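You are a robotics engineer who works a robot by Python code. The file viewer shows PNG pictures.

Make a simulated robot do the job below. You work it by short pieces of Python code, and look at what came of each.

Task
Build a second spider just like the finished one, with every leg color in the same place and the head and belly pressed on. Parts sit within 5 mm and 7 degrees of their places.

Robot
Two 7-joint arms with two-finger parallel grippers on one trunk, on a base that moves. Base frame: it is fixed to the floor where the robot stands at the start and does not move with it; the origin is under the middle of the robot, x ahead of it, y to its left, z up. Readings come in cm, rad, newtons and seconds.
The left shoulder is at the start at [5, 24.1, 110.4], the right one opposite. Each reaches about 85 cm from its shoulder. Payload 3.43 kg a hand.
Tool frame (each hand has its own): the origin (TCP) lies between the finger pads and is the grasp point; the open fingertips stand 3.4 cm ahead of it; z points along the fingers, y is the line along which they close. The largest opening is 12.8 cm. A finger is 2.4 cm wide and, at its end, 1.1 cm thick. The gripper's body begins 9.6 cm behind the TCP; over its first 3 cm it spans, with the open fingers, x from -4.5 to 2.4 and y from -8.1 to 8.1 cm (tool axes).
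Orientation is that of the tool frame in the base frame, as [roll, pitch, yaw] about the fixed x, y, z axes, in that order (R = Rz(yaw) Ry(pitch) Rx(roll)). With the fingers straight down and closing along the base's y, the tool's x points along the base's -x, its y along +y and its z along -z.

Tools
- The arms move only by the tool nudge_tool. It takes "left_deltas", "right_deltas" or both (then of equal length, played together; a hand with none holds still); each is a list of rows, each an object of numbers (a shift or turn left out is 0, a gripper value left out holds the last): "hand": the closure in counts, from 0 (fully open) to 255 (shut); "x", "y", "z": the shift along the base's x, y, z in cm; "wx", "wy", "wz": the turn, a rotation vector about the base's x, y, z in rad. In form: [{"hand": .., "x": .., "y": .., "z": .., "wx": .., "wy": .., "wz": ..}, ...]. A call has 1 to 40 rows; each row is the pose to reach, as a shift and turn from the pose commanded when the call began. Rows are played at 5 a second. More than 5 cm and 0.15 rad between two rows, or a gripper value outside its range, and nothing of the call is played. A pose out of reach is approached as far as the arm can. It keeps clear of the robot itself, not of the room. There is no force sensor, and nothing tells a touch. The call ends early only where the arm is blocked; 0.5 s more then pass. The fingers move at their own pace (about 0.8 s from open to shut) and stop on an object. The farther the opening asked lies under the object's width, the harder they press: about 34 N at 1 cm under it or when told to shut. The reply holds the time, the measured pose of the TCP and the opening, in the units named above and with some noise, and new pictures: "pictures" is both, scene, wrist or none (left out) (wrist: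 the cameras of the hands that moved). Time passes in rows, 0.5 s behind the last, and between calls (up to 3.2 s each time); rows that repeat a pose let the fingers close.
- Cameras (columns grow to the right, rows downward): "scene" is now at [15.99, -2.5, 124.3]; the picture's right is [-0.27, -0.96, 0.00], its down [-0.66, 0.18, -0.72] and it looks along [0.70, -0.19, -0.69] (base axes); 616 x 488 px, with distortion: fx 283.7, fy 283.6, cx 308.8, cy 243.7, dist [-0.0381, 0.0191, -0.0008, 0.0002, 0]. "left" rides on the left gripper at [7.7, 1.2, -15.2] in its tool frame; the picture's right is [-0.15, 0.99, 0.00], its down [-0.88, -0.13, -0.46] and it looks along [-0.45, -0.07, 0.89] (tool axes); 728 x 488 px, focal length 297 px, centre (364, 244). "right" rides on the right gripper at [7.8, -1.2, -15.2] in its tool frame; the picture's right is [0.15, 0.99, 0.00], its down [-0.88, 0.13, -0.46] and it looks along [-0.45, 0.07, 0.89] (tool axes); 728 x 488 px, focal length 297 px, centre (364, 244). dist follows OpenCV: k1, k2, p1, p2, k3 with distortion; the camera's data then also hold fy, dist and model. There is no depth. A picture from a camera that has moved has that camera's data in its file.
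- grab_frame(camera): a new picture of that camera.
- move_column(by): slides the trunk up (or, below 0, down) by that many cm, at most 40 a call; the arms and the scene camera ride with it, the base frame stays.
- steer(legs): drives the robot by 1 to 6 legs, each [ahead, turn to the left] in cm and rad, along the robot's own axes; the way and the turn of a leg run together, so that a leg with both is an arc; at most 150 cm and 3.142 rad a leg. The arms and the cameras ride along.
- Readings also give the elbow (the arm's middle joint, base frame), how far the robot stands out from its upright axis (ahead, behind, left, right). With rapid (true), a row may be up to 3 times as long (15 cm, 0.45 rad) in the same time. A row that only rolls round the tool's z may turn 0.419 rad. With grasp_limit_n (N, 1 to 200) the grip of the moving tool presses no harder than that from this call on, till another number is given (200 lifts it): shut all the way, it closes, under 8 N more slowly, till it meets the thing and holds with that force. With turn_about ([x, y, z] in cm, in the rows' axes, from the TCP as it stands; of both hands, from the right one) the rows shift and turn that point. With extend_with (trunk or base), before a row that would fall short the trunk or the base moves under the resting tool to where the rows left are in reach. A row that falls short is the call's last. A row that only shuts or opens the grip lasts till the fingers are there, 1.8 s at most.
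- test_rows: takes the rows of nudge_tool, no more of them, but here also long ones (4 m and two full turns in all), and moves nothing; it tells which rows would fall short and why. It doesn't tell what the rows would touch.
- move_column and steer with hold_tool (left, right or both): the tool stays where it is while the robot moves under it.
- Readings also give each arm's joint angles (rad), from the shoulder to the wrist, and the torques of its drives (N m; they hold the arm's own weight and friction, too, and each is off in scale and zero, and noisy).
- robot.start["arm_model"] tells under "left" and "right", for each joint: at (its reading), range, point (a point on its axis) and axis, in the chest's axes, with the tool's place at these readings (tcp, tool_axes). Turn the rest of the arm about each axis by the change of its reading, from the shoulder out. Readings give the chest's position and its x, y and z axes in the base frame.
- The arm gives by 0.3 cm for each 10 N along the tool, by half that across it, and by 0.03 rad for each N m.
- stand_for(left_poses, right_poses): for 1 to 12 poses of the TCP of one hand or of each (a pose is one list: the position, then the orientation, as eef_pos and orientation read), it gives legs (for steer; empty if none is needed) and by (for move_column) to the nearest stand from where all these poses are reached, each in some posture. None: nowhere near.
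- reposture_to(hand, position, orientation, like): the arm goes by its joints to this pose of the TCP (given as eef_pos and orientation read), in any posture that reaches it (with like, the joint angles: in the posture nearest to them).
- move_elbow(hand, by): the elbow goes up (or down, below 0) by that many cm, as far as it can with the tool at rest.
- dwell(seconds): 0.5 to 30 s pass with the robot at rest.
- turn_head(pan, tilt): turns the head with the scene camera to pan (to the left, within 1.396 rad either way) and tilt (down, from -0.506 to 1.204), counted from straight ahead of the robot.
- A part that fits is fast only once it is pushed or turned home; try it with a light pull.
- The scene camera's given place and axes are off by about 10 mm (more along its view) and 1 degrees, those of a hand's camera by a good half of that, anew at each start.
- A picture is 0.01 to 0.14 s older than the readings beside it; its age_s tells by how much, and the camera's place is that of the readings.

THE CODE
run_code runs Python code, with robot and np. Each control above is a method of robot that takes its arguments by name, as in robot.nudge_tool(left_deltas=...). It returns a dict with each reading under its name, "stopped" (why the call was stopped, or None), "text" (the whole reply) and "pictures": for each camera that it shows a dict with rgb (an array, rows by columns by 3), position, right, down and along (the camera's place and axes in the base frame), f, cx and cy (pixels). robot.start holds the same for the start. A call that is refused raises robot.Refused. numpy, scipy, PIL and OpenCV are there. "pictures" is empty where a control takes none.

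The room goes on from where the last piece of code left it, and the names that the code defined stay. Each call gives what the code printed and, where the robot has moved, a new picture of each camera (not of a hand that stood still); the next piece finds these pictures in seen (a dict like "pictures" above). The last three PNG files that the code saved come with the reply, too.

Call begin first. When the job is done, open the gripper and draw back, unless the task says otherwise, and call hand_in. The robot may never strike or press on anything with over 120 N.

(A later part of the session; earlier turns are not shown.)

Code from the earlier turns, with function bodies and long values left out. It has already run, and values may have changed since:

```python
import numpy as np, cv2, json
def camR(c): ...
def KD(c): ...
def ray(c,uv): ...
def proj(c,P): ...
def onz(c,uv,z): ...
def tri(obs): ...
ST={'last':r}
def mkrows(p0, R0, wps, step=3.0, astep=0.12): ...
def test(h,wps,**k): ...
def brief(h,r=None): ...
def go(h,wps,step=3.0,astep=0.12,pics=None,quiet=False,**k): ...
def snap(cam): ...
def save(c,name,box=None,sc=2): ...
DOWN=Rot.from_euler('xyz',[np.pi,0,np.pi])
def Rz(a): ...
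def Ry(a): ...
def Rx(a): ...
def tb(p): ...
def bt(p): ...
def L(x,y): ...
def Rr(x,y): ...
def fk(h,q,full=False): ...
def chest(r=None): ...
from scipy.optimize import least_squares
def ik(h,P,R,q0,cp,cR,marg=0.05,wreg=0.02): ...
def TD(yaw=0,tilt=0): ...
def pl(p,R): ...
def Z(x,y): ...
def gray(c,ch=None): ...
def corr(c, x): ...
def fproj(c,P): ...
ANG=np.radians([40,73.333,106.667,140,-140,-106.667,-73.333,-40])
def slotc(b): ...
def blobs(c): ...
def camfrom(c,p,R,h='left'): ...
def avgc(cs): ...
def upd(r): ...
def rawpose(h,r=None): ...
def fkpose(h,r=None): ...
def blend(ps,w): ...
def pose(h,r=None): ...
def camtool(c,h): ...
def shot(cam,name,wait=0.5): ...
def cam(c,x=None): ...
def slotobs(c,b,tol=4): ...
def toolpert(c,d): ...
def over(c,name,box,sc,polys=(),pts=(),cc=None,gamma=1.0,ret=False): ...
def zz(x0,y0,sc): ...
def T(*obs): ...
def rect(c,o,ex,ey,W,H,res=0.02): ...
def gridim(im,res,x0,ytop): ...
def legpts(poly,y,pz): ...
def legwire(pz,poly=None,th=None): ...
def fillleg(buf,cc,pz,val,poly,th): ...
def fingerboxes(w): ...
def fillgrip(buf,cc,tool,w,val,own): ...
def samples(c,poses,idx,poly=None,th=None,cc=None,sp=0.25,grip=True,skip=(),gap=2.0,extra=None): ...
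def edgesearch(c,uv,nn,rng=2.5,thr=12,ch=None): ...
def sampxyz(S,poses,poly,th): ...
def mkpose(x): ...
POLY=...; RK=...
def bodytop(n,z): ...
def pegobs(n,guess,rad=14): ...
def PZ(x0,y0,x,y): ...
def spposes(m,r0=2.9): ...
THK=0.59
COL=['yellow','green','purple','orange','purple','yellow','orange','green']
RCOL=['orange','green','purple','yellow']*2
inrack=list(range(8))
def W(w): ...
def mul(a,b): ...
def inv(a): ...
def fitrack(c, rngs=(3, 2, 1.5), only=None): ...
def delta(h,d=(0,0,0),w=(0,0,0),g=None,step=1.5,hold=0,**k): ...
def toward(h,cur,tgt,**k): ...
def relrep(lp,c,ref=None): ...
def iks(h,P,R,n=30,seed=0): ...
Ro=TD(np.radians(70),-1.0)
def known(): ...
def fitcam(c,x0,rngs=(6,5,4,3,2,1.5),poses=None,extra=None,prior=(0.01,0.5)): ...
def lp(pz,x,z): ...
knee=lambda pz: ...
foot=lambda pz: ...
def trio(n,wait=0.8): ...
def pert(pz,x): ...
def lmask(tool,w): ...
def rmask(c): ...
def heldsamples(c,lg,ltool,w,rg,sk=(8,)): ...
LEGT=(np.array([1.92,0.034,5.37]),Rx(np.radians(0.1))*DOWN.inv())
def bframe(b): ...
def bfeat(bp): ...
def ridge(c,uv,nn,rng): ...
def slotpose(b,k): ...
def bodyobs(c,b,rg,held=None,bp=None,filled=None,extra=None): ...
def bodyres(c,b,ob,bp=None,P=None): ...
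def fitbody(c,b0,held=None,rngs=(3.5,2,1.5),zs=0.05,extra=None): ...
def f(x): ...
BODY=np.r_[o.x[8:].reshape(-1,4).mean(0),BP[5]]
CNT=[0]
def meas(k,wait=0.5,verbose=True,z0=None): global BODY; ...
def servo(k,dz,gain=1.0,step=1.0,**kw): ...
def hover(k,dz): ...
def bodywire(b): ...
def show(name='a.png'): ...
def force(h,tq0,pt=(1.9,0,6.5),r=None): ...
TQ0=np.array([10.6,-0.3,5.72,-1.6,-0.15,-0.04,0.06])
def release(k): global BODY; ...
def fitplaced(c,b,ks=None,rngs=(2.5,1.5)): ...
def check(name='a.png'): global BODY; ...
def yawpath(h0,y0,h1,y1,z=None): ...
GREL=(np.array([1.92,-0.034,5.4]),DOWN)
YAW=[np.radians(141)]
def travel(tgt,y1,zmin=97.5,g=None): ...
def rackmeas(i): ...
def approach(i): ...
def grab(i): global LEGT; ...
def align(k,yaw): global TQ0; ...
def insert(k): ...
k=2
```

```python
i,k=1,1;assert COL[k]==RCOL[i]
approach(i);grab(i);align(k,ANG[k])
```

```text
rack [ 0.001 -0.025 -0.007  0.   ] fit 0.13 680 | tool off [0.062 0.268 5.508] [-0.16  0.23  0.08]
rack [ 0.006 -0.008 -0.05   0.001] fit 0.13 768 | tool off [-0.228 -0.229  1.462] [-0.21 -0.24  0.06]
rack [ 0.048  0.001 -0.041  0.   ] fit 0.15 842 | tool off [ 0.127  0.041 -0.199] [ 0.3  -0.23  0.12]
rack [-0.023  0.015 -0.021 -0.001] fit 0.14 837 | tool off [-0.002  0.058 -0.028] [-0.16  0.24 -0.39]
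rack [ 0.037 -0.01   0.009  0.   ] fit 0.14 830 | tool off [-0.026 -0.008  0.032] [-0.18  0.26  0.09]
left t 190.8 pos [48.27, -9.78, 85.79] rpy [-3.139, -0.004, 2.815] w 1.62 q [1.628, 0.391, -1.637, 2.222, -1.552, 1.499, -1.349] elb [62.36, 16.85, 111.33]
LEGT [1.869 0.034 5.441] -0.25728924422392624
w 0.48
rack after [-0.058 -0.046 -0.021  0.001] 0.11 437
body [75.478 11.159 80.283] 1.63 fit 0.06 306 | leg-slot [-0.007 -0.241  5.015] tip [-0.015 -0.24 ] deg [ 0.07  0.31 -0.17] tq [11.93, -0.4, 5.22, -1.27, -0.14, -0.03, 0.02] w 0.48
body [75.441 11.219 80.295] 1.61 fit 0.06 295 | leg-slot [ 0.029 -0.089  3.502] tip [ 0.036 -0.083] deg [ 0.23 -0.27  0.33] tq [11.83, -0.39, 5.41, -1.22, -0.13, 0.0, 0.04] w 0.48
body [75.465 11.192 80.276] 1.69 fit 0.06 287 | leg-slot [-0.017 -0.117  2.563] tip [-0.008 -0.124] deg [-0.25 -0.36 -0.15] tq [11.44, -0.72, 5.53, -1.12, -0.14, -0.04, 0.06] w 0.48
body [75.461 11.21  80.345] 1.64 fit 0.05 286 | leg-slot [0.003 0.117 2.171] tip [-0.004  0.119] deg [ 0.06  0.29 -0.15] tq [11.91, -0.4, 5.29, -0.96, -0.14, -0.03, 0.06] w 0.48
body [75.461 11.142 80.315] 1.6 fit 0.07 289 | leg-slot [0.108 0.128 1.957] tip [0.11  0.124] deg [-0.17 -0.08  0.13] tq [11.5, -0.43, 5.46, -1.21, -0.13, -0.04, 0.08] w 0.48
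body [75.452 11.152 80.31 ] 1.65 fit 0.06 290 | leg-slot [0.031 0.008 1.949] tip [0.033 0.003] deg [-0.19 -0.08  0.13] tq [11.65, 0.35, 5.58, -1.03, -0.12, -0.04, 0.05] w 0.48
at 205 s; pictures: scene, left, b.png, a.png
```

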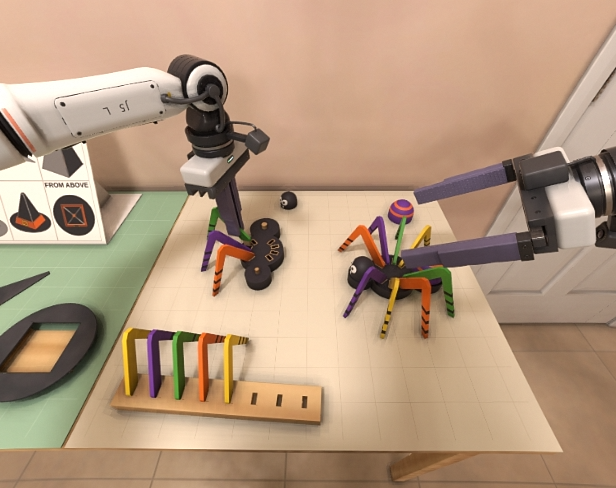

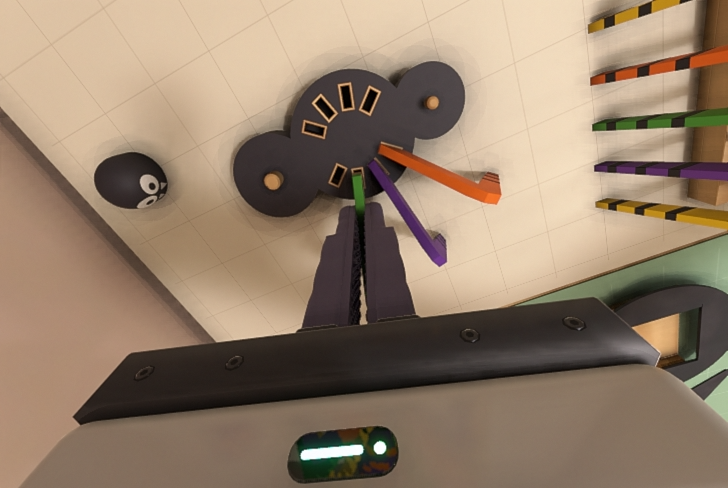

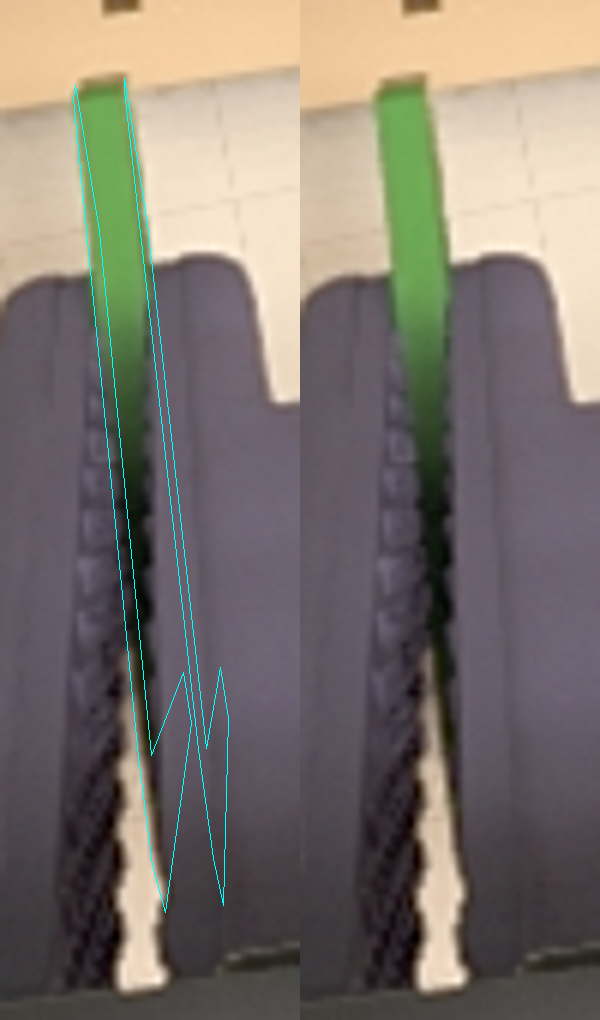

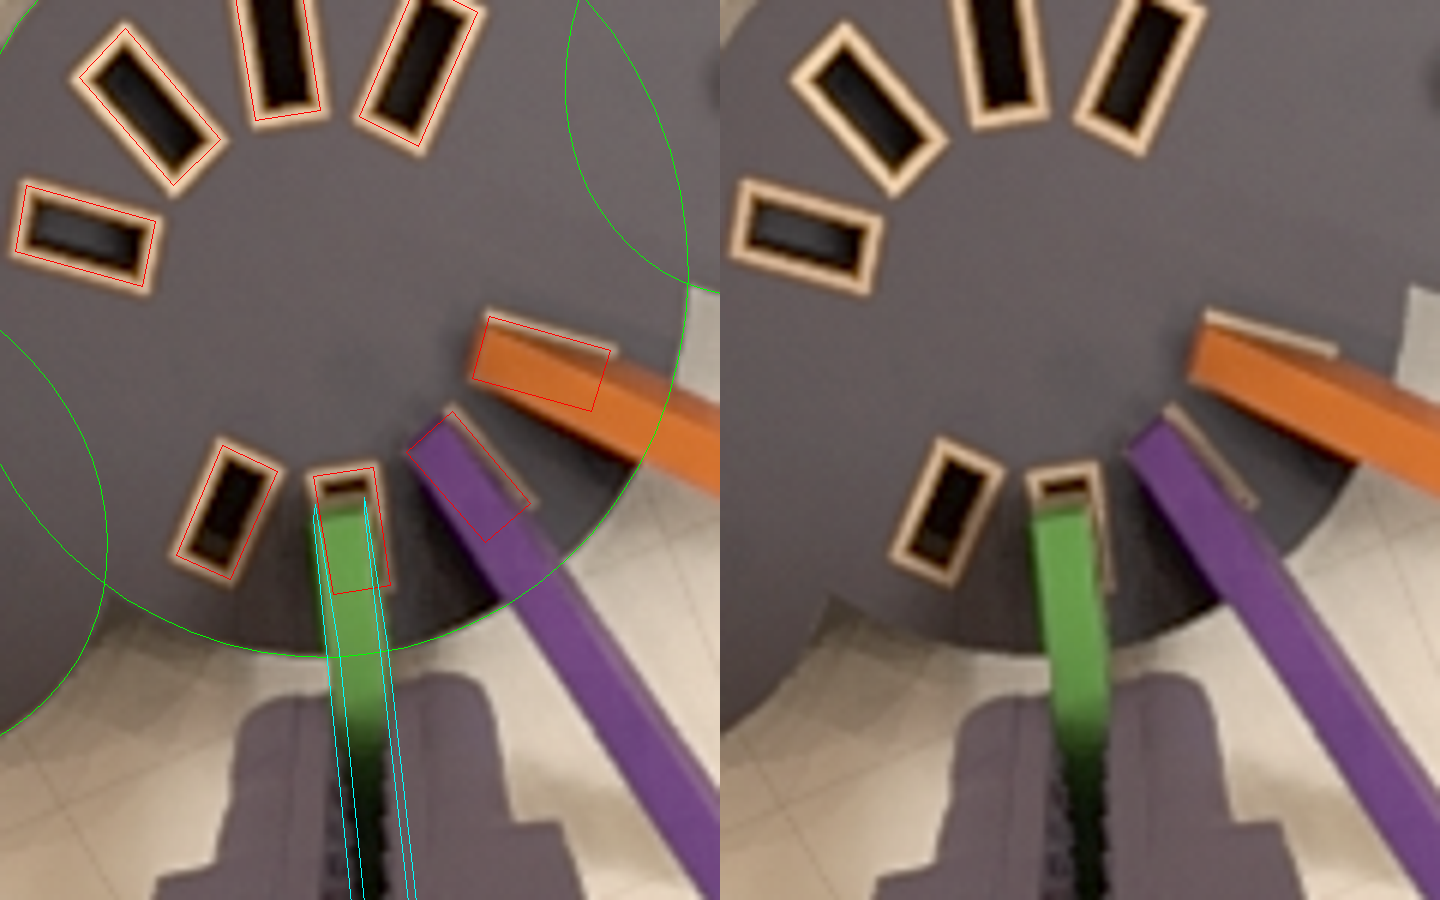

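```python
if insert(k): c=release(k)
```

```text
body [75.456 11.103 80.337] 1.61 fit 0.06 276 | leg-slot [-0.045  0.015  1.273] tip [-0.042  0.005] deg [-0.36 -0.11  0.17] tq [10.7, -0.22, 4.93, -0.13, 0.3, 0.3, 0.05] w 0.48
  F [1.9 0.3 1. ]
body [75.426 11.134 80.338] 1.89 fit 0.06 274 | leg-slot [-0.036 -0.002  0.431] tip [-0.032 -0.006] deg [-0.15 -0.17 -0.15] tq [11.46, 0.22, 5.55, -1.01, -0.12, -0.06, 0.06] w 0.48
  F [-0.  -0.   0.1]
body [75.431 11.149 80.27 ] 1.97 fit 0.05 272 | leg-slot [-0.036 -0.007  0.092] tip [-0.032 -0.009] deg [-0.1  -0.13 -0.13] tq [11.6, -0.55, 5.58, -0.98, -0.15, -0.04, 0.05] w 0.48
  F [-0.   0.1 -0.1]
body [75.461 11.143 80.347] 1.95 fit 0.06 275 | leg-slot [-0.042 -0.022 -0.034] tip [-0.031 -0.027] deg [-0.2  -0.41 -0.09] tq [9.59, -0.35, 4.24, -0.88, -0.1, -0.37, 0.03] w 0.48
  F [-0.7  1.   4.8]
body [75.469 11.138 80.332] 1.96 fit 0.06 273 | leg-slot [-0.041 -0.023 -0.034] tip [-0.031 -0.028] deg [-0.19 -0.41 -0.11] tq [10.49, 0.37, 4.92, -0.69, 0.02, -0.16, 0.06] w 0.48
  F [0.1 0.5 2.3]
body [75.395 11.11  80.29 ] 1.88 fit 0.05 287 w 1.37
  leg 3 orange [0.019 0.003 0.034] [-0.1 -0.2 -1. ] 94
  leg 2 purple [ 0.007  0.013 -0.005] [-0.2  0.  -0.1] 79
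  leg 1 green [-0.008 -0.041  0.007] [ 0.1 -0.1  0.5] 61
at 215 s; pictures: scene, left, b.png, a.png
```

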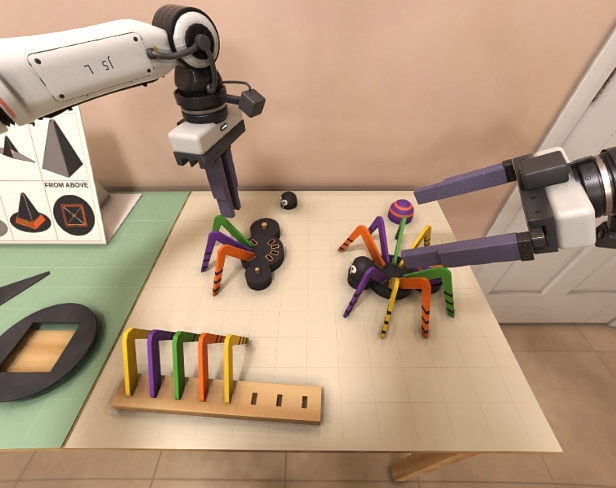

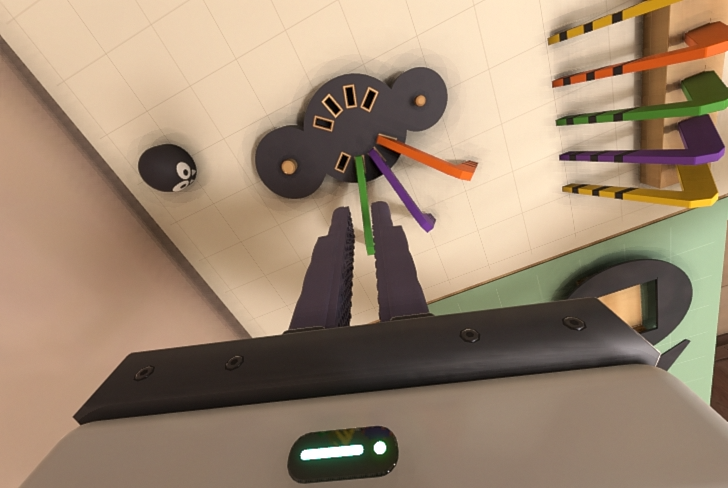

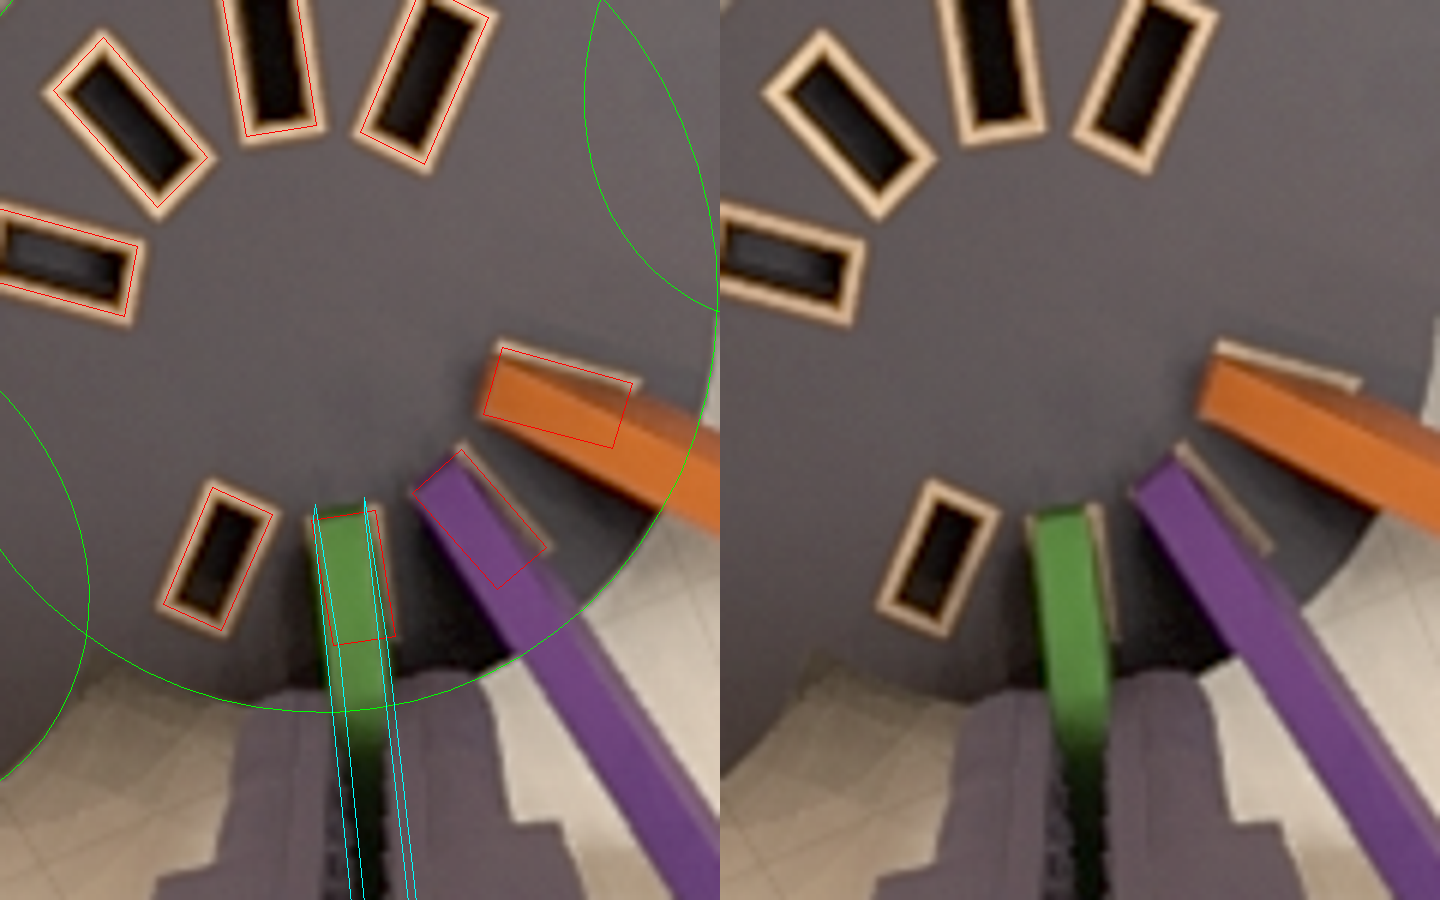

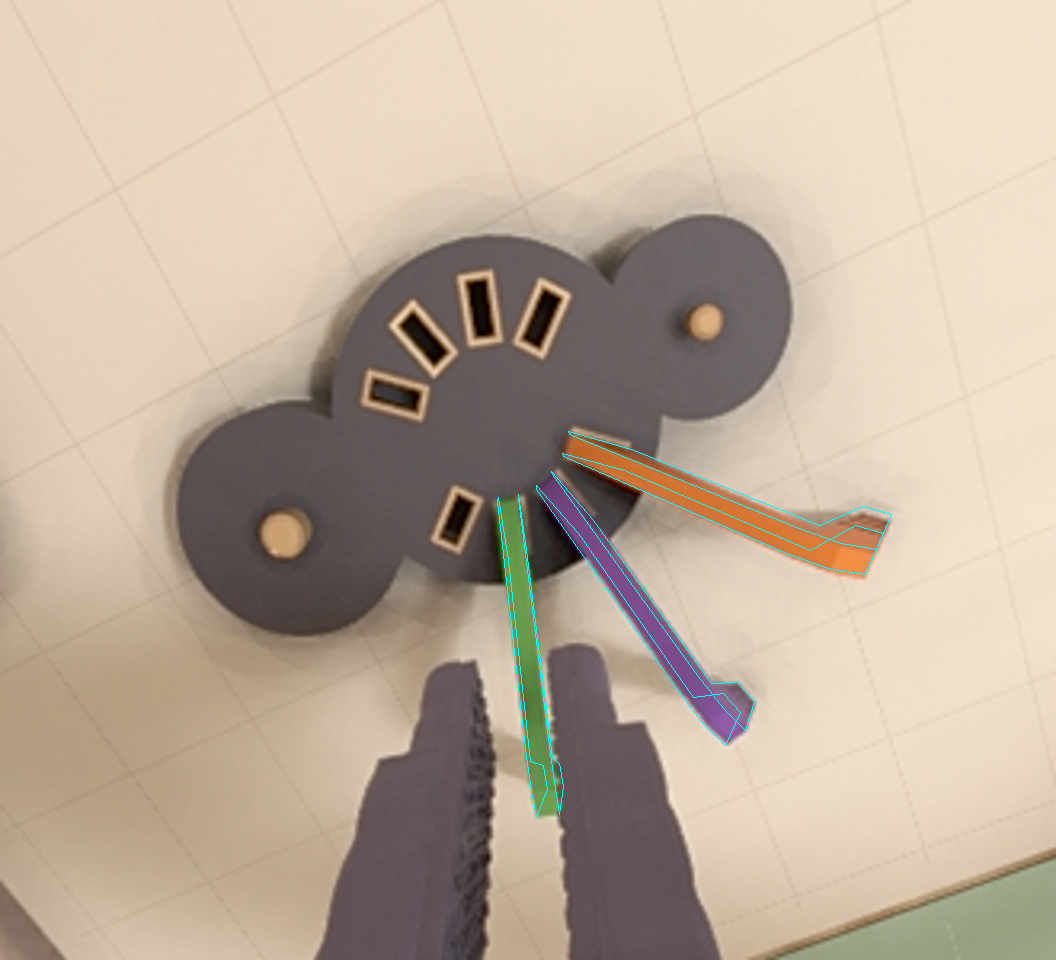

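```python
i,k=3,0;assert COL[k]==RCOL[i]
approach(i);grab(i);align(k,ANG[k])
```

```text
rack [-0.012  0.03   0.022 -0.001] fit 0.11 481 | tool off [0.182 0.029 5.497] [-0.07  0.41  0.37]
rack [ 0.037  0.038  0.023 -0.001] fit 0.12 563 | tool off [-0.018 -0.185  1.238] [ 0.02 -0.15 -0.17]
rack [-0.012  0.006  0.009 -0.   ] fit 0.12 606 | tool off [-0.012  0.081  0.041] [-0.03 -0.13 -0.15]
rack [-0.029  0.006  0.033  0.   ] fit 0.13 602 | tool off [ 0.007  0.078 -0.004] [-0.05  0.17  0.16]
rack [0.016 0.025 0.042 0.   ] fit 0.13 600 | tool off [ 0.009 -0.029 -0.006] [-0.03  0.18  0.14]
left t 224.7 pos [50.57, -3.21, 85.69] rpy [3.141, -0.003, 2.818] w 1.58 q [1.616, 0.66, -1.616, 2.354, -1.555, 1.532, -1.484] elb [60.94, 24.98, 110.1]
LEGT [1.912 0.034 5.4  ] -0.17787959030927913
w 0.48
rack after [ 0.092 -0.064 -0.008  0.006] 0.1 318
body [75.457 11.136 80.343] 1.89 fit 0.06 257 | leg-slot [0.183 0.109 5.046] tip [0.18  0.111] deg [0.08 0.15 0.15] tq [12.44, -0.39, 4.96, -0.84, -0.14, 0.02, 0.06] w 0.48
body [75.389 11.14  80.265] 1.88 fit 0.06 248 | leg-slot [ 0.002 -0.119  3.55 ] tip [ 0.007 -0.122] deg [-0.12 -0.17  0.13] tq [11.98, -0.36, 5.02, -1.36, -0.12, 0.04, 0.04] w 0.48
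body [75.411 11.165 80.293] 1.89 fit 0.06 250 | leg-slot [ 0.098 -0.007  2.599] tip [ 0.103 -0.011] deg [-0.15 -0.19  0.14] tq [12.43, -0.22, 5.14, -1.04, -0.13, -0.01, 0.06] w 0.48
body [75.412 11.143 80.341] 1.84 fit 0.06 245 | leg-slot [-0.075  0.004  2.113] tip [-0.08   0.009] deg [ 0.18  0.2  -0.37] tq [12.14, 0.29, 5.07, -0.8, -0.13, -0.04, 0.12] w 0.48
body [75.377 11.135 80.326] 1.91 fit 0.05 242 | leg-slot [-0.056 -0.02   1.954] tip [-0.051 -0.024] deg [-0.17 -0.16  0.15] tq [11.94, -0.83, 5.16, -0.91, -0.13, -0.03, 0.05] w 0.48
at 238 s; pictures: scene, left, b.png, a.png
```

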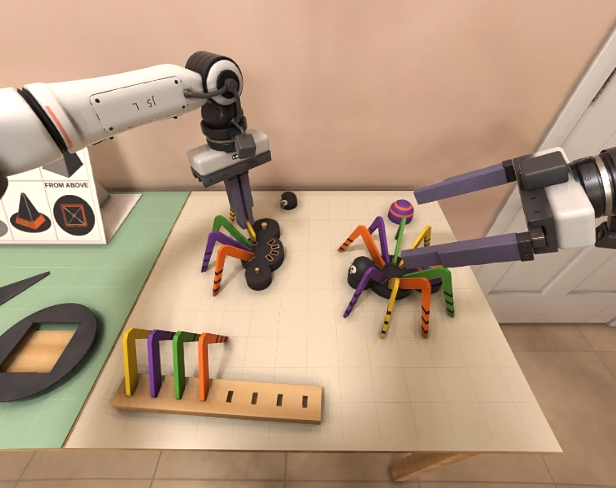

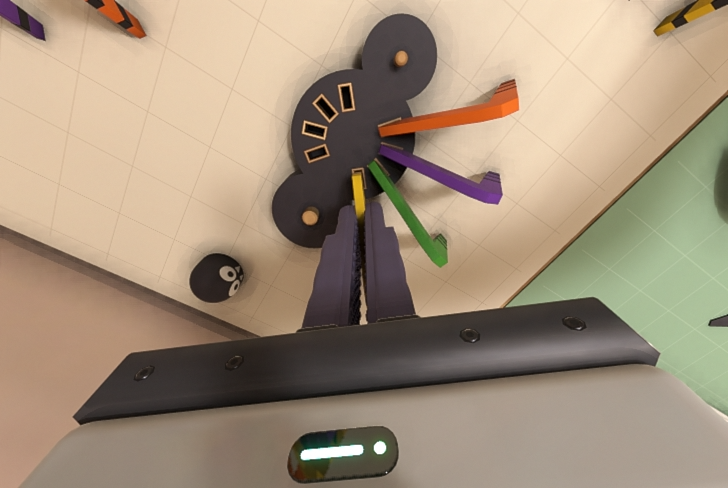

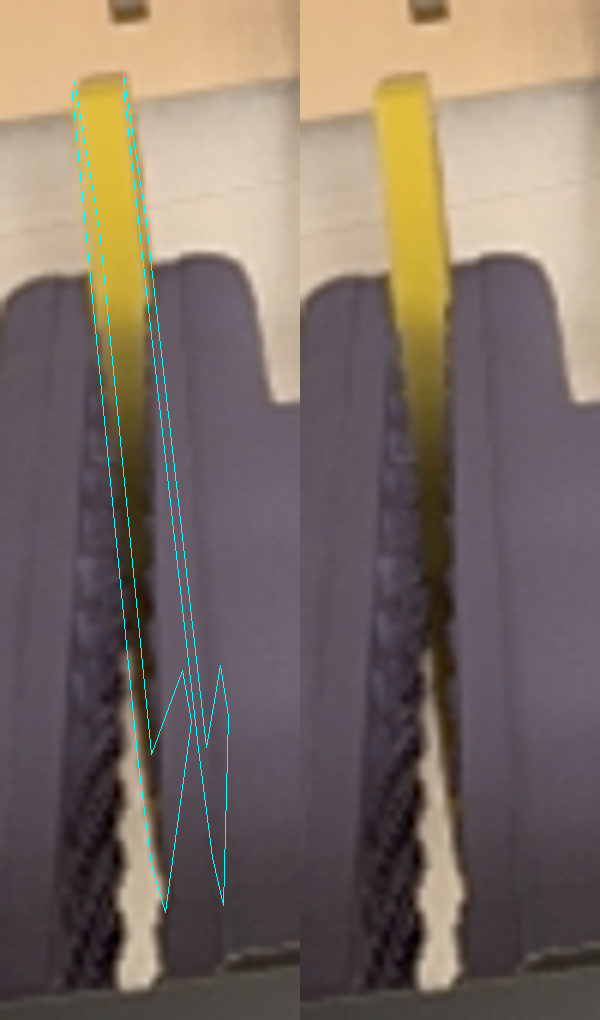

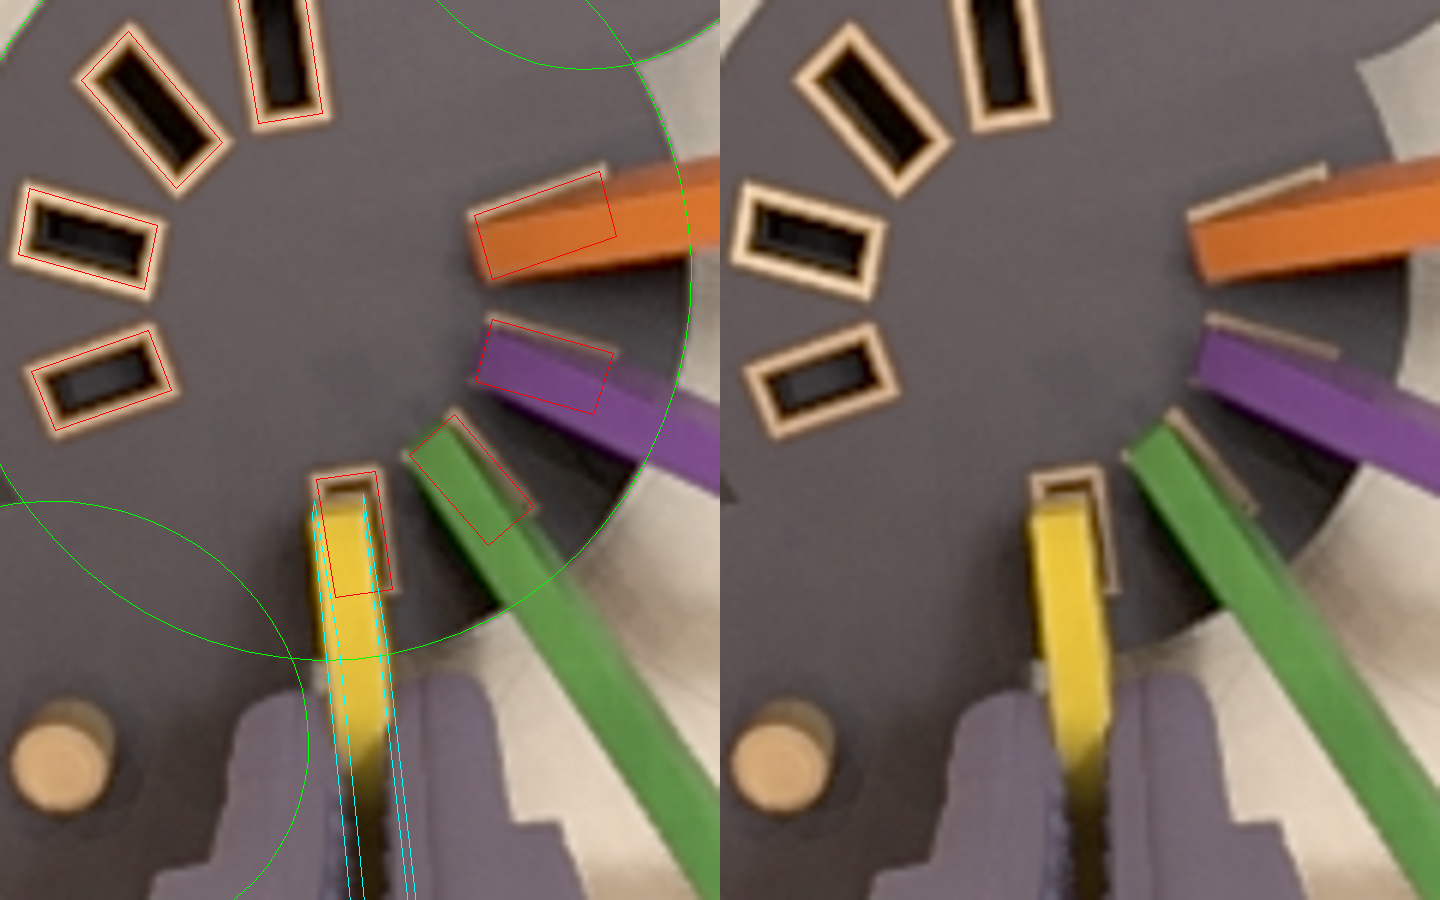

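```python
if insert(k): c=release(k)
```

```text
body [75.4   11.194 80.263] 1.91 fit 0.06 242 | leg-slot [-0.003  0.018  1.118] tip [0.001 0.015] deg [-0.1  -0.15  0.13] tq [12.14, 0.19, 5.04, -0.99, -0.14, 0.0, 0.05] w 0.48
  F [ 0.  -0.2  0.1]
body [75.361 11.131 80.316] 2.14 fit 0.05 241 | leg-slot [-0.049  0.032  0.55 ] tip [-0.045  0.027] deg [-0.22 -0.14 -0.12] tq [12.3, -0.21, 5.04, -1.18, -0.17, 0.1, 0.03] w 0.48
  F [ 0.2 -0.4 -0.3]
body [75.308 11.144 80.305] 2.13 fit 0.06 237 | leg-slot [ 0.009 -0.03   0.163] tip [ 0.011 -0.034] deg [-0.14 -0.06 -0.15] tq [12.08, 0.6, 5.04, -1.05, -0.32, -0.15, 0.06] w 0.48
  F [-0.7 -0.4  0.5]
body [75.336 11.214 80.298] 2.18 fit 0.05 235 | leg-slot [-0.019  0.002 -0.058] tip [-0.016 -0.004] deg [-0.22 -0.12 -0.09] tq [10.17, -0.45, 3.97, -0.84, -0.25, -0.26, 0.08] w 0.48
  F [-0.6  0.4  4.4]
body [75.322 11.197 80.33 ] 2.12 fit 0.06 236 | leg-slot [-0.022  0.01  -0.055] tip [-0.017  0.007] deg [-0.12 -0.18 -0.12] tq [11.87, 0.19, 4.91, -0.7, -0.2, 0.0, 0.05] w 0.48
  F [-0.  -0.2  0.6]
body [75.342 11.134 80.342] 2.13 fit 0.06 245 w 1.39
  leg 3 orange [0.013 0.011 0.086] [-0.2 -0.1 -1.4] 107
  leg 2 purple [0.032 0.029 0.017] [-0.3 -0.1 -0.6] 96
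  leg 1 green [ 0.01  -0.035  0.021] [-0.2 -0.2 -0.4] 81
  leg 0 yellow [-0.005  0.002 -0.002] [-0.4  0.  -0.2] 64
at 248 s; pictures: scene, left, b.png, a.png
```

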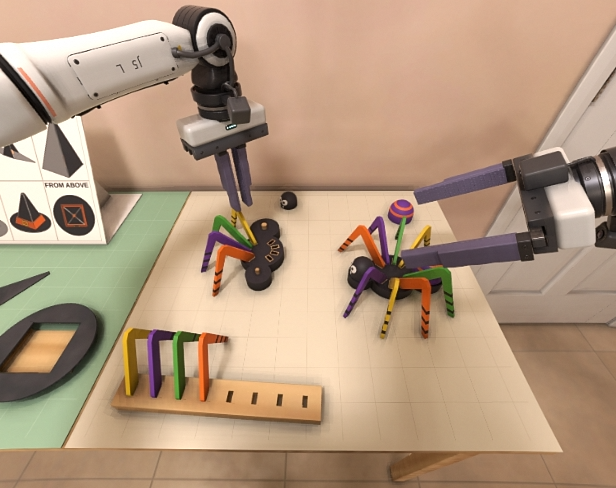

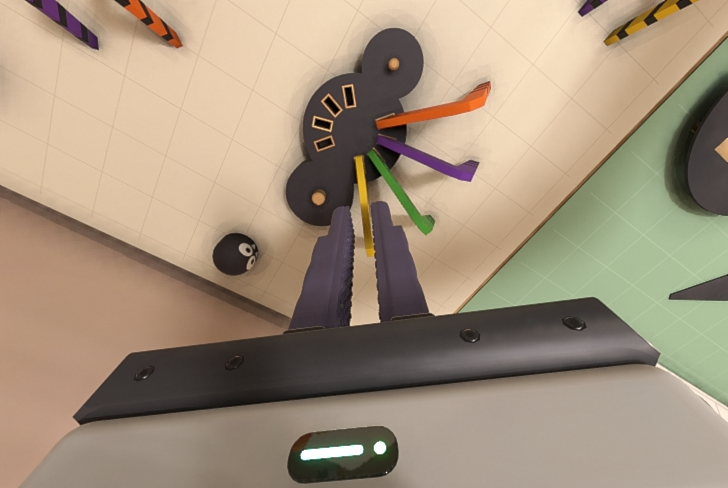

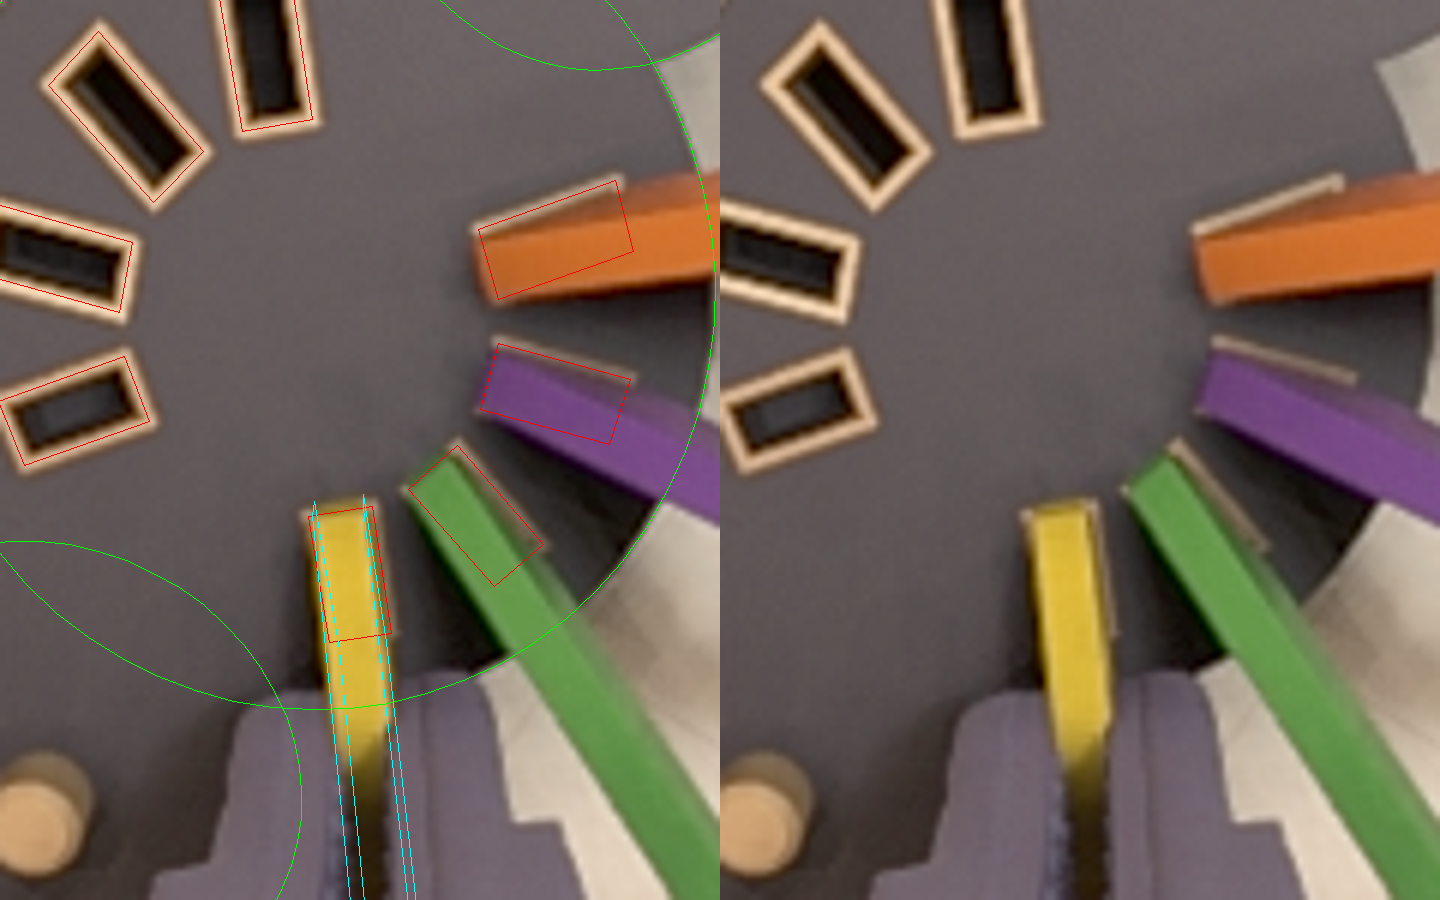

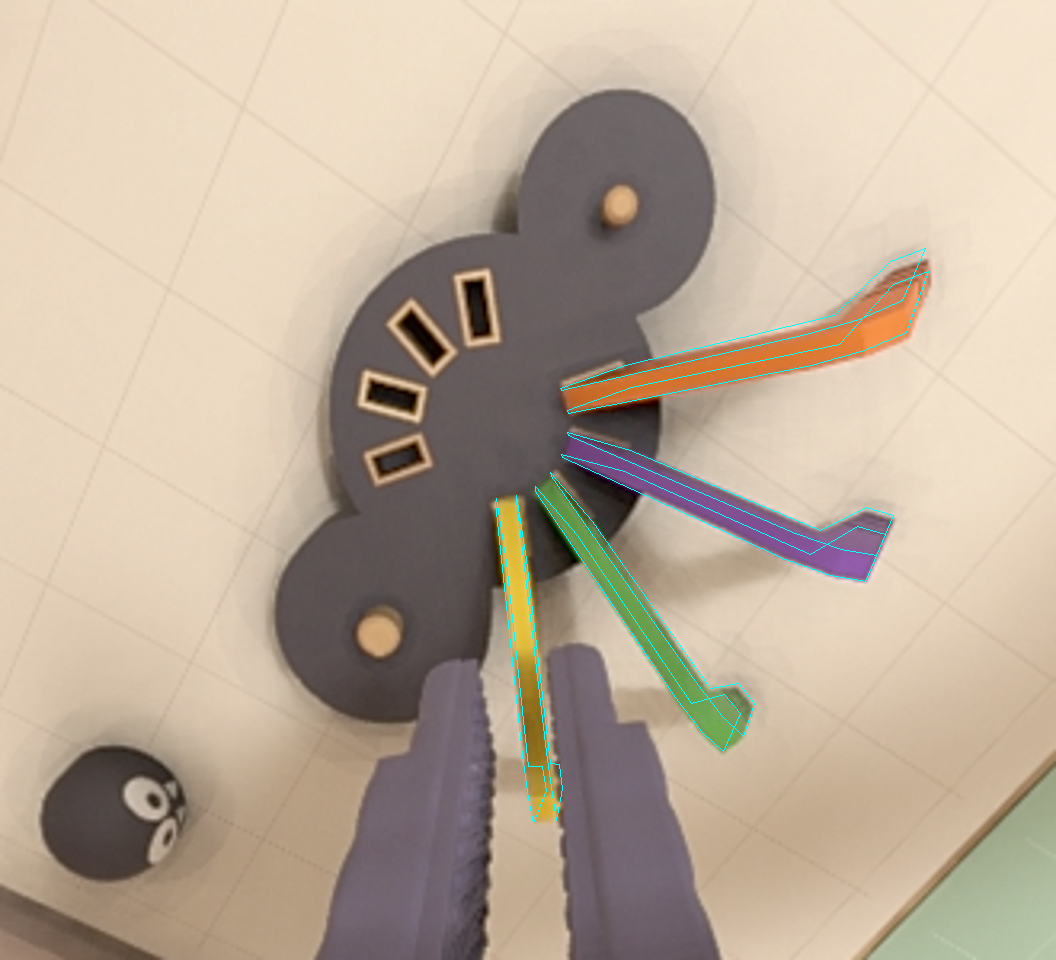

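```python
go('right',[(tb([58,-32,104]),Ro,None)])
travel((tb([62,16,102]),TD(0)),0.0,zmin=100)
brief('left')
q=np.array(ST['last']['left_joint angles']);q[4]+=np.pi;q[5]*=-1;q[6]+=np.pi
print(q,fk('left',q)[0],fk('left',ST['last']['left_joint angles'])[0])
p_=pl(tb([62,16,102]),TD(0))
try:
    r=upd(robot.reposture_to(hand='left',position=p_[:3],orientation=p_[3:],like=[float(a) for a in q]));brief('left')
except robot.Refused as e: print('refused',e)
```

```text
right t 249.6 pos [46.25, -47.18, 104.01] rpy [-3.137, 1.001, -2.206] w 12.82 q [1.058, 1.798, -0.906, 1.955, -0.52, 1.176, 1.984] elb [4.79, -58.51, 113.18]
   err [-0.107  0.224  0.017] [-0.001 -0.004  0.001]
left t 251.9 pos [63.82, -2.77, 102.06] rpy [3.137, 0.009, 2.843] w 1.39 q [1.927, 0.674, -1.489, 1.82, -1.229, 1.791, -1.955] elb [59.02, 25.84, 118.34]
[ 1.927  0.674 -1.489  1.82   1.913 -1.791  1.187] [41.397 15.578 -7.384] [41.41  15.579 -7.378]
left t 258.0 pos [63.95, -2.59, 102.04] rpy [-3.14, 0.002, 2.843] w 1.39 q [1.892, 0.679, -1.449, 1.812, 1.899, -1.817, 1.182] elb [59.35, 26.04, 117.76]
at 258 s; pictures: scene, right, left
```

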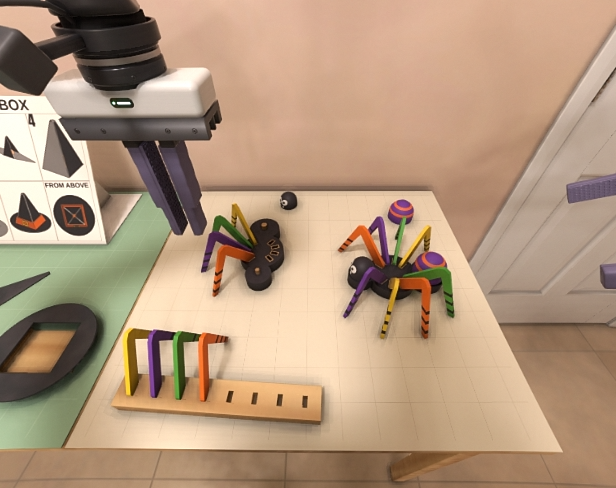

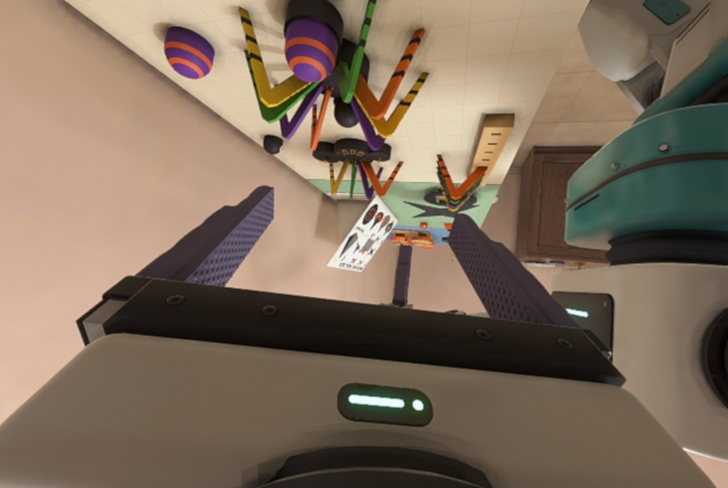

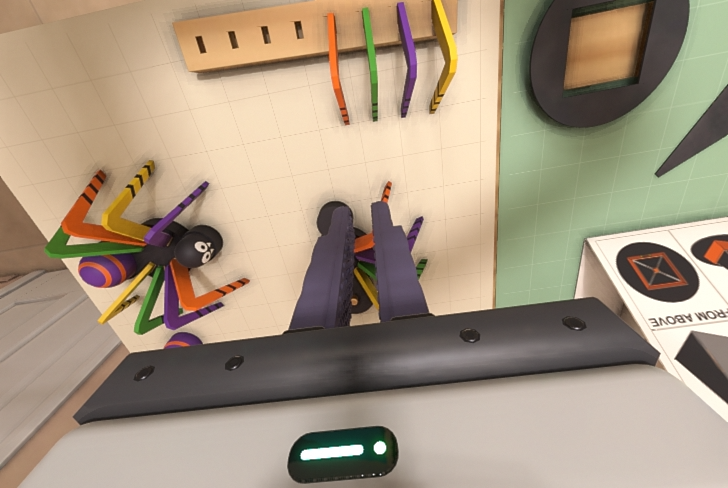

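```python
def rackmeas(i):
    CNT[0]+=1;c=shot('left','m%d'%CNT[0]);x,ps,e,n=fitrack(c,rngs=(4,2.5,1.5))
    ids=list(ps);base=[ps[j] for j in ids];a_=ids.index(i);y=np.zeros(2);cc=cam(c)
    ex=lambda y:pert(base[a_],[0,y[0],0,0,0,y[1]])
    for rg in(2,1.5):
        pp=list(base);pp[a_]=ex(y);S=samples(c,pp,[a_],skip=(8,),gap=1.5);ed,ok=edgesearch(c,S[:,6:8],S[:,8:10],rng=rg);S=S[ok];ed=ed[ok];S[:,0]=0
        y=least_squares(lambda y:np.r_[((fproj(cc,sampxyz(S,[ex(y)],POLY,THK))-ed)*S[:,8:10]).sum(1)/0.4,y[0]/.04,y[1]/.02],y,loss='soft_l1').x
    ps[i]=ex(y);d,a=relrep(ps[i],c);print('rack',x,'fit',round(e,2),n,'own',round(y[0],3),round(np.degrees(y[1]),2),'| tool off',d,a.round(2));return c,ps,d,a,e
i,k=5,7;assert COL[k]==RCOL[i]
approach(i);grab(i);align(k,ANG[k])
```

```text
rack [ 0.056  0.023 -0.035  0.004] fit 0.1 272 own 0.002 0.23 | tool off [-0.163 -0.06   5.355] [ 0.03  0.04 -0.5 ]
rack [ 0.1   -0.011  0.002  0.002] fit 0.11 316 own 0.003 0.2 | tool off [ 0.107 -0.173  1.292] [0.08 0.13 0.09]
rack [ 0.041  0.013 -0.032  0.001] fit 0.1 339 own 0.0 0.1 | tool off [ 0.016  0.081 -0.048] [0.12 0.21 0.25]
rack [ 0.012  0.045 -0.026  0.002] fit 0.11 347 own 0.0 0.15 | tool off [-0.027  0.063  0.103] [ 0.13 -0.26 -0.33]
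rack [ 0.    -0.007 -0.025  0.003] fit 0.12 344 own 0.001 0.29 | tool off [ 0.024 -0.027 -0.063] [-0.21  0.05 -0.09]
left t 266.9 pos [52.93, 3.46, 85.47] rpy [-3.138, 0.0, 2.819] w 1.58 q [1.585, 0.955, -1.607, 2.435, 1.559, -1.545, 1.449] elb [56.89, 33.47, 109.52]
LEGT [1.94  0.034 5.338] -0.049333511282562845
w 0.51
rack after [ 0.043 -0.084 -0.051  0.007] 0.08 189
body [75.358 11.149 80.206] 2.15 fit 0.08 243 | leg-slot [ 0.031 -0.015  5.31 ] tip [ 0.029 -0.019] deg [-0.16  0.09  0.01] tq [12.57, -0.63, 4.63, -0.67, -0.16, -0.08, 0.05] w 0.51
body [75.425 11.163 80.239] 2.16 fit 0.07 230 | leg-slot [-0.027  0.064  3.639] tip [-0.018  0.071] deg [ 0.26 -0.35 -0.  ] tq [12.45, -0.03, 4.66, -0.55, -0.17, -0.07, 0.07] w 0.51
body [75.41  11.153 80.239] 2.26 fit 0.07 228 | leg-slot [-0.096 -0.061  2.438] tip [-0.097 -0.063] deg [-0.09  0.04 -0.04] tq [12.42, 0.39, 4.8, -0.52, -0.17, -0.04, 0.08] w 0.51
body [75.376 11.169 80.225] 2.18 fit 0.06 228 | leg-slot [-0.078  0.081  2.027] tip [-0.081  0.079] deg [-0.1   0.11 -0.05] tq [12.56, 0.12, 4.75, -0.44, -0.16, -0.06, 0.05] w 0.51
body [75.38  11.132 80.208] 2.18 fit 0.06 230 | leg-slot [-0.012  0.001  1.923] tip [-0.015 -0.001] deg [-0.08  0.09 -0.04] tq [12.29, -0.09, 4.75, -0.38, -0.15, -0.07, 0.05] w 0.51
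at 280 s; pictures: scene, left, b.png, a.png
```

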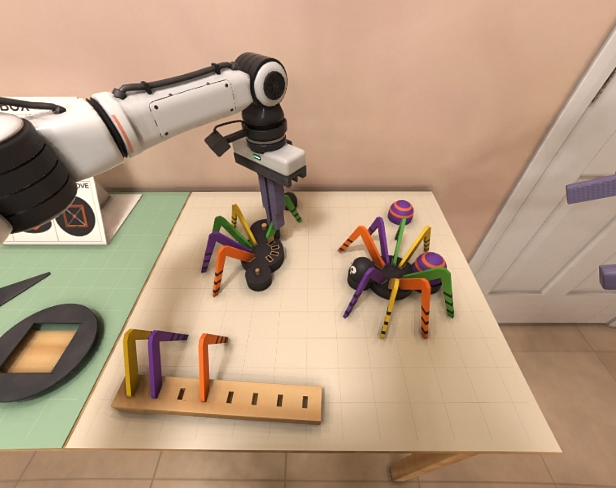

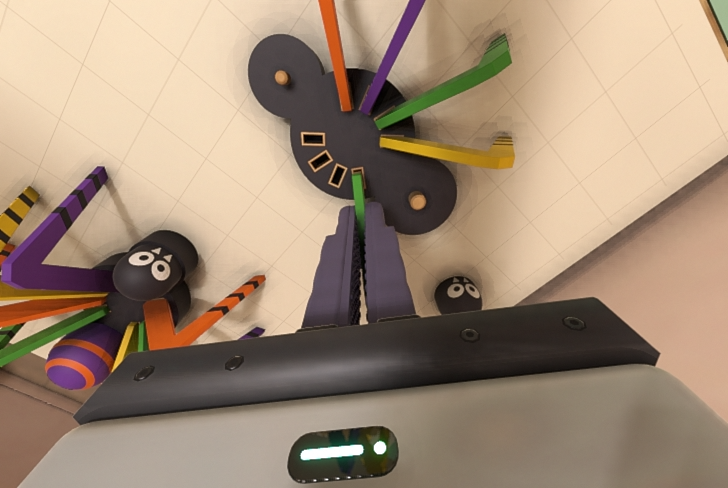

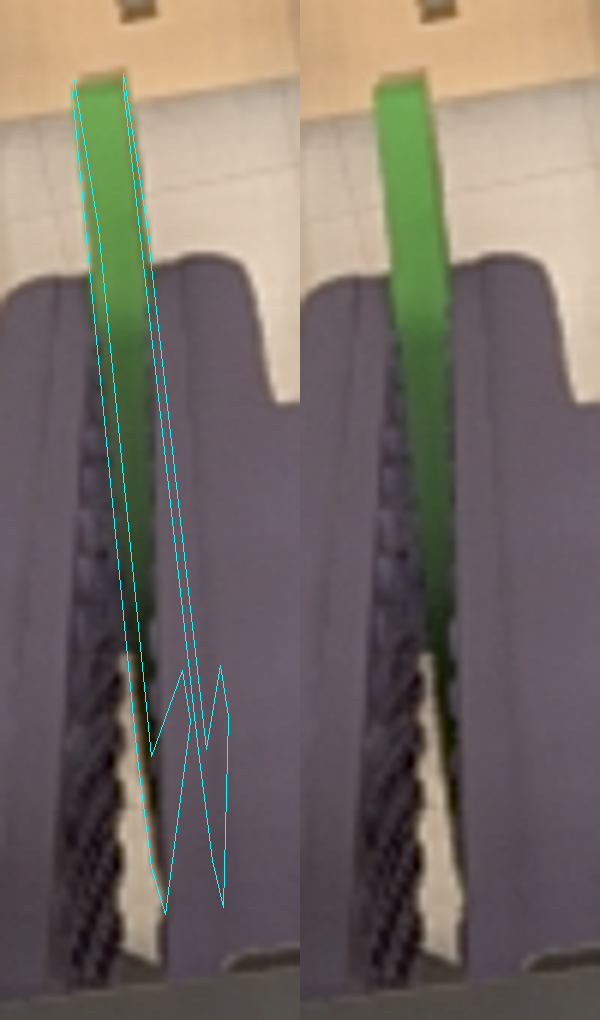

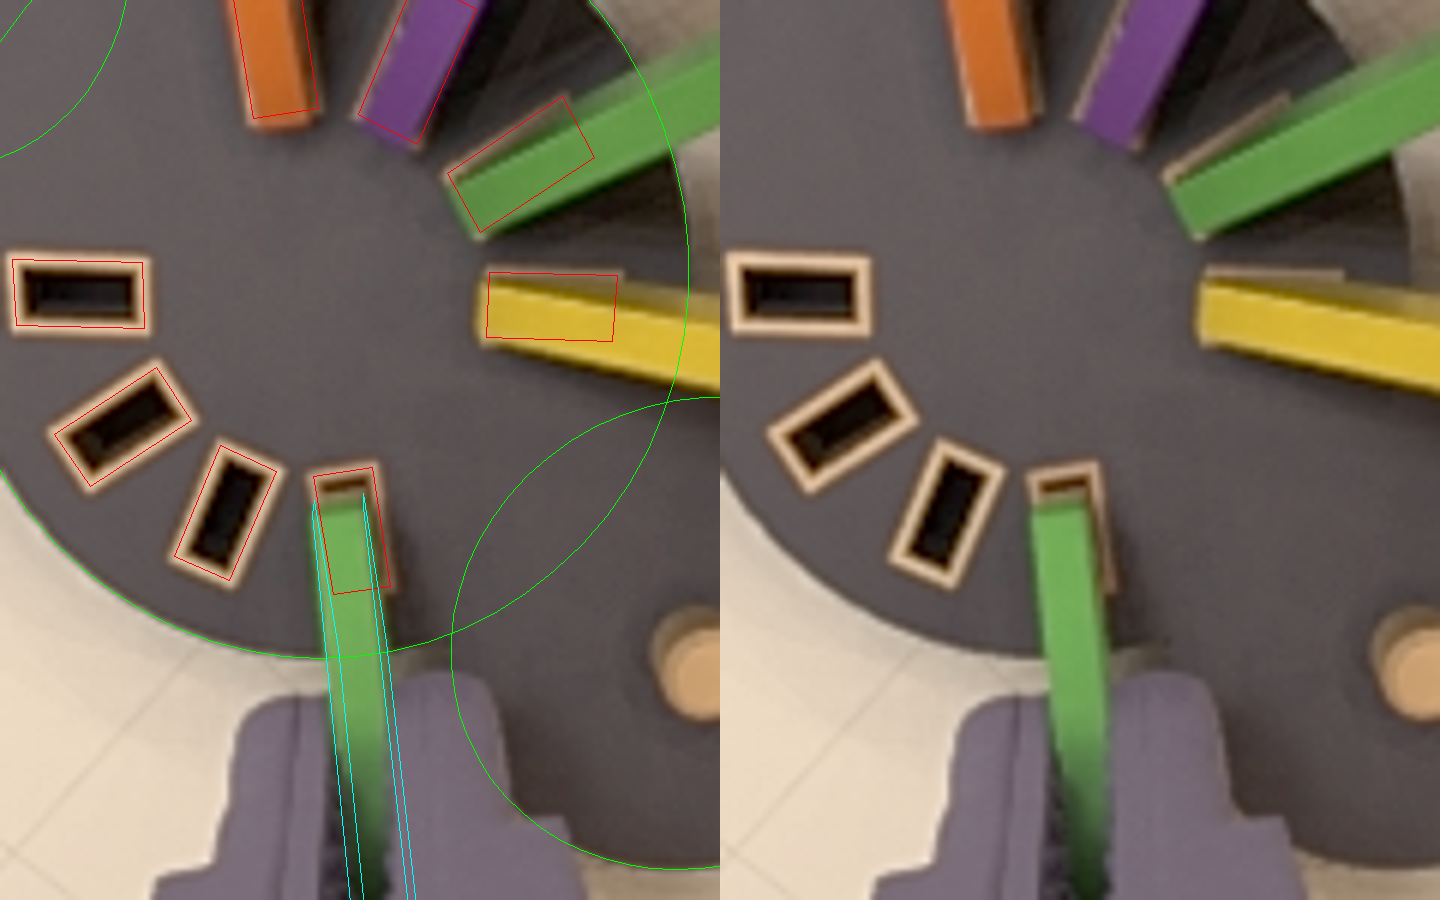

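```python
if insert(k): c=release(k)
```

```text
body [75.405 11.16  80.269] 2.24 fit 0.07 228 | leg-slot [ 0.024 -0.027  1.146] tip [ 0.021 -0.029] deg [-0.06  0.1  -0.03] tq [12.32, -0.38, 4.83, -0.44, -0.15, -0.08, 0.07] w 0.51
  F [0.1 0.1 0. ]
body [75.412 11.161 80.212] 2.26 fit 0.06 224 | leg-slot [0.031 0.019 0.6  ] tip [0.034 0.023] deg [ 0.17 -0.11 -0.13] tq [12.48, -0.21, 4.88, -0.45, -0.2, -0.07, 0.08] w 0.51
  F [-0.   0.  -0.2]
body [75.412 11.173 80.196] 2.4 fit 0.07 222 | leg-slot [0.032 0.026 0.178] tip [0.032 0.028] deg [ 0.08 -0.   -0.2 ] tq [12.69, 0.15, 4.74, -0.53, -0.4, 0.44, 0.02] w 0.51
  F [-1.7  0.5  0.7]
body [75.384 11.155 80.184] 2.47 fit 0.07 225 | leg-slot [ 0.031  0.021 -0.088] tip [0.035 0.027] deg [ 0.23 -0.15 -0.32] tq [9.5, -0.52, 3.37, -0.34, -0.19, 0.43, 0.06] w 0.51
  F [-0.9  0.9  6.4]
NOT SEATED
at 285 s; pictures: scene, left, a.png
```

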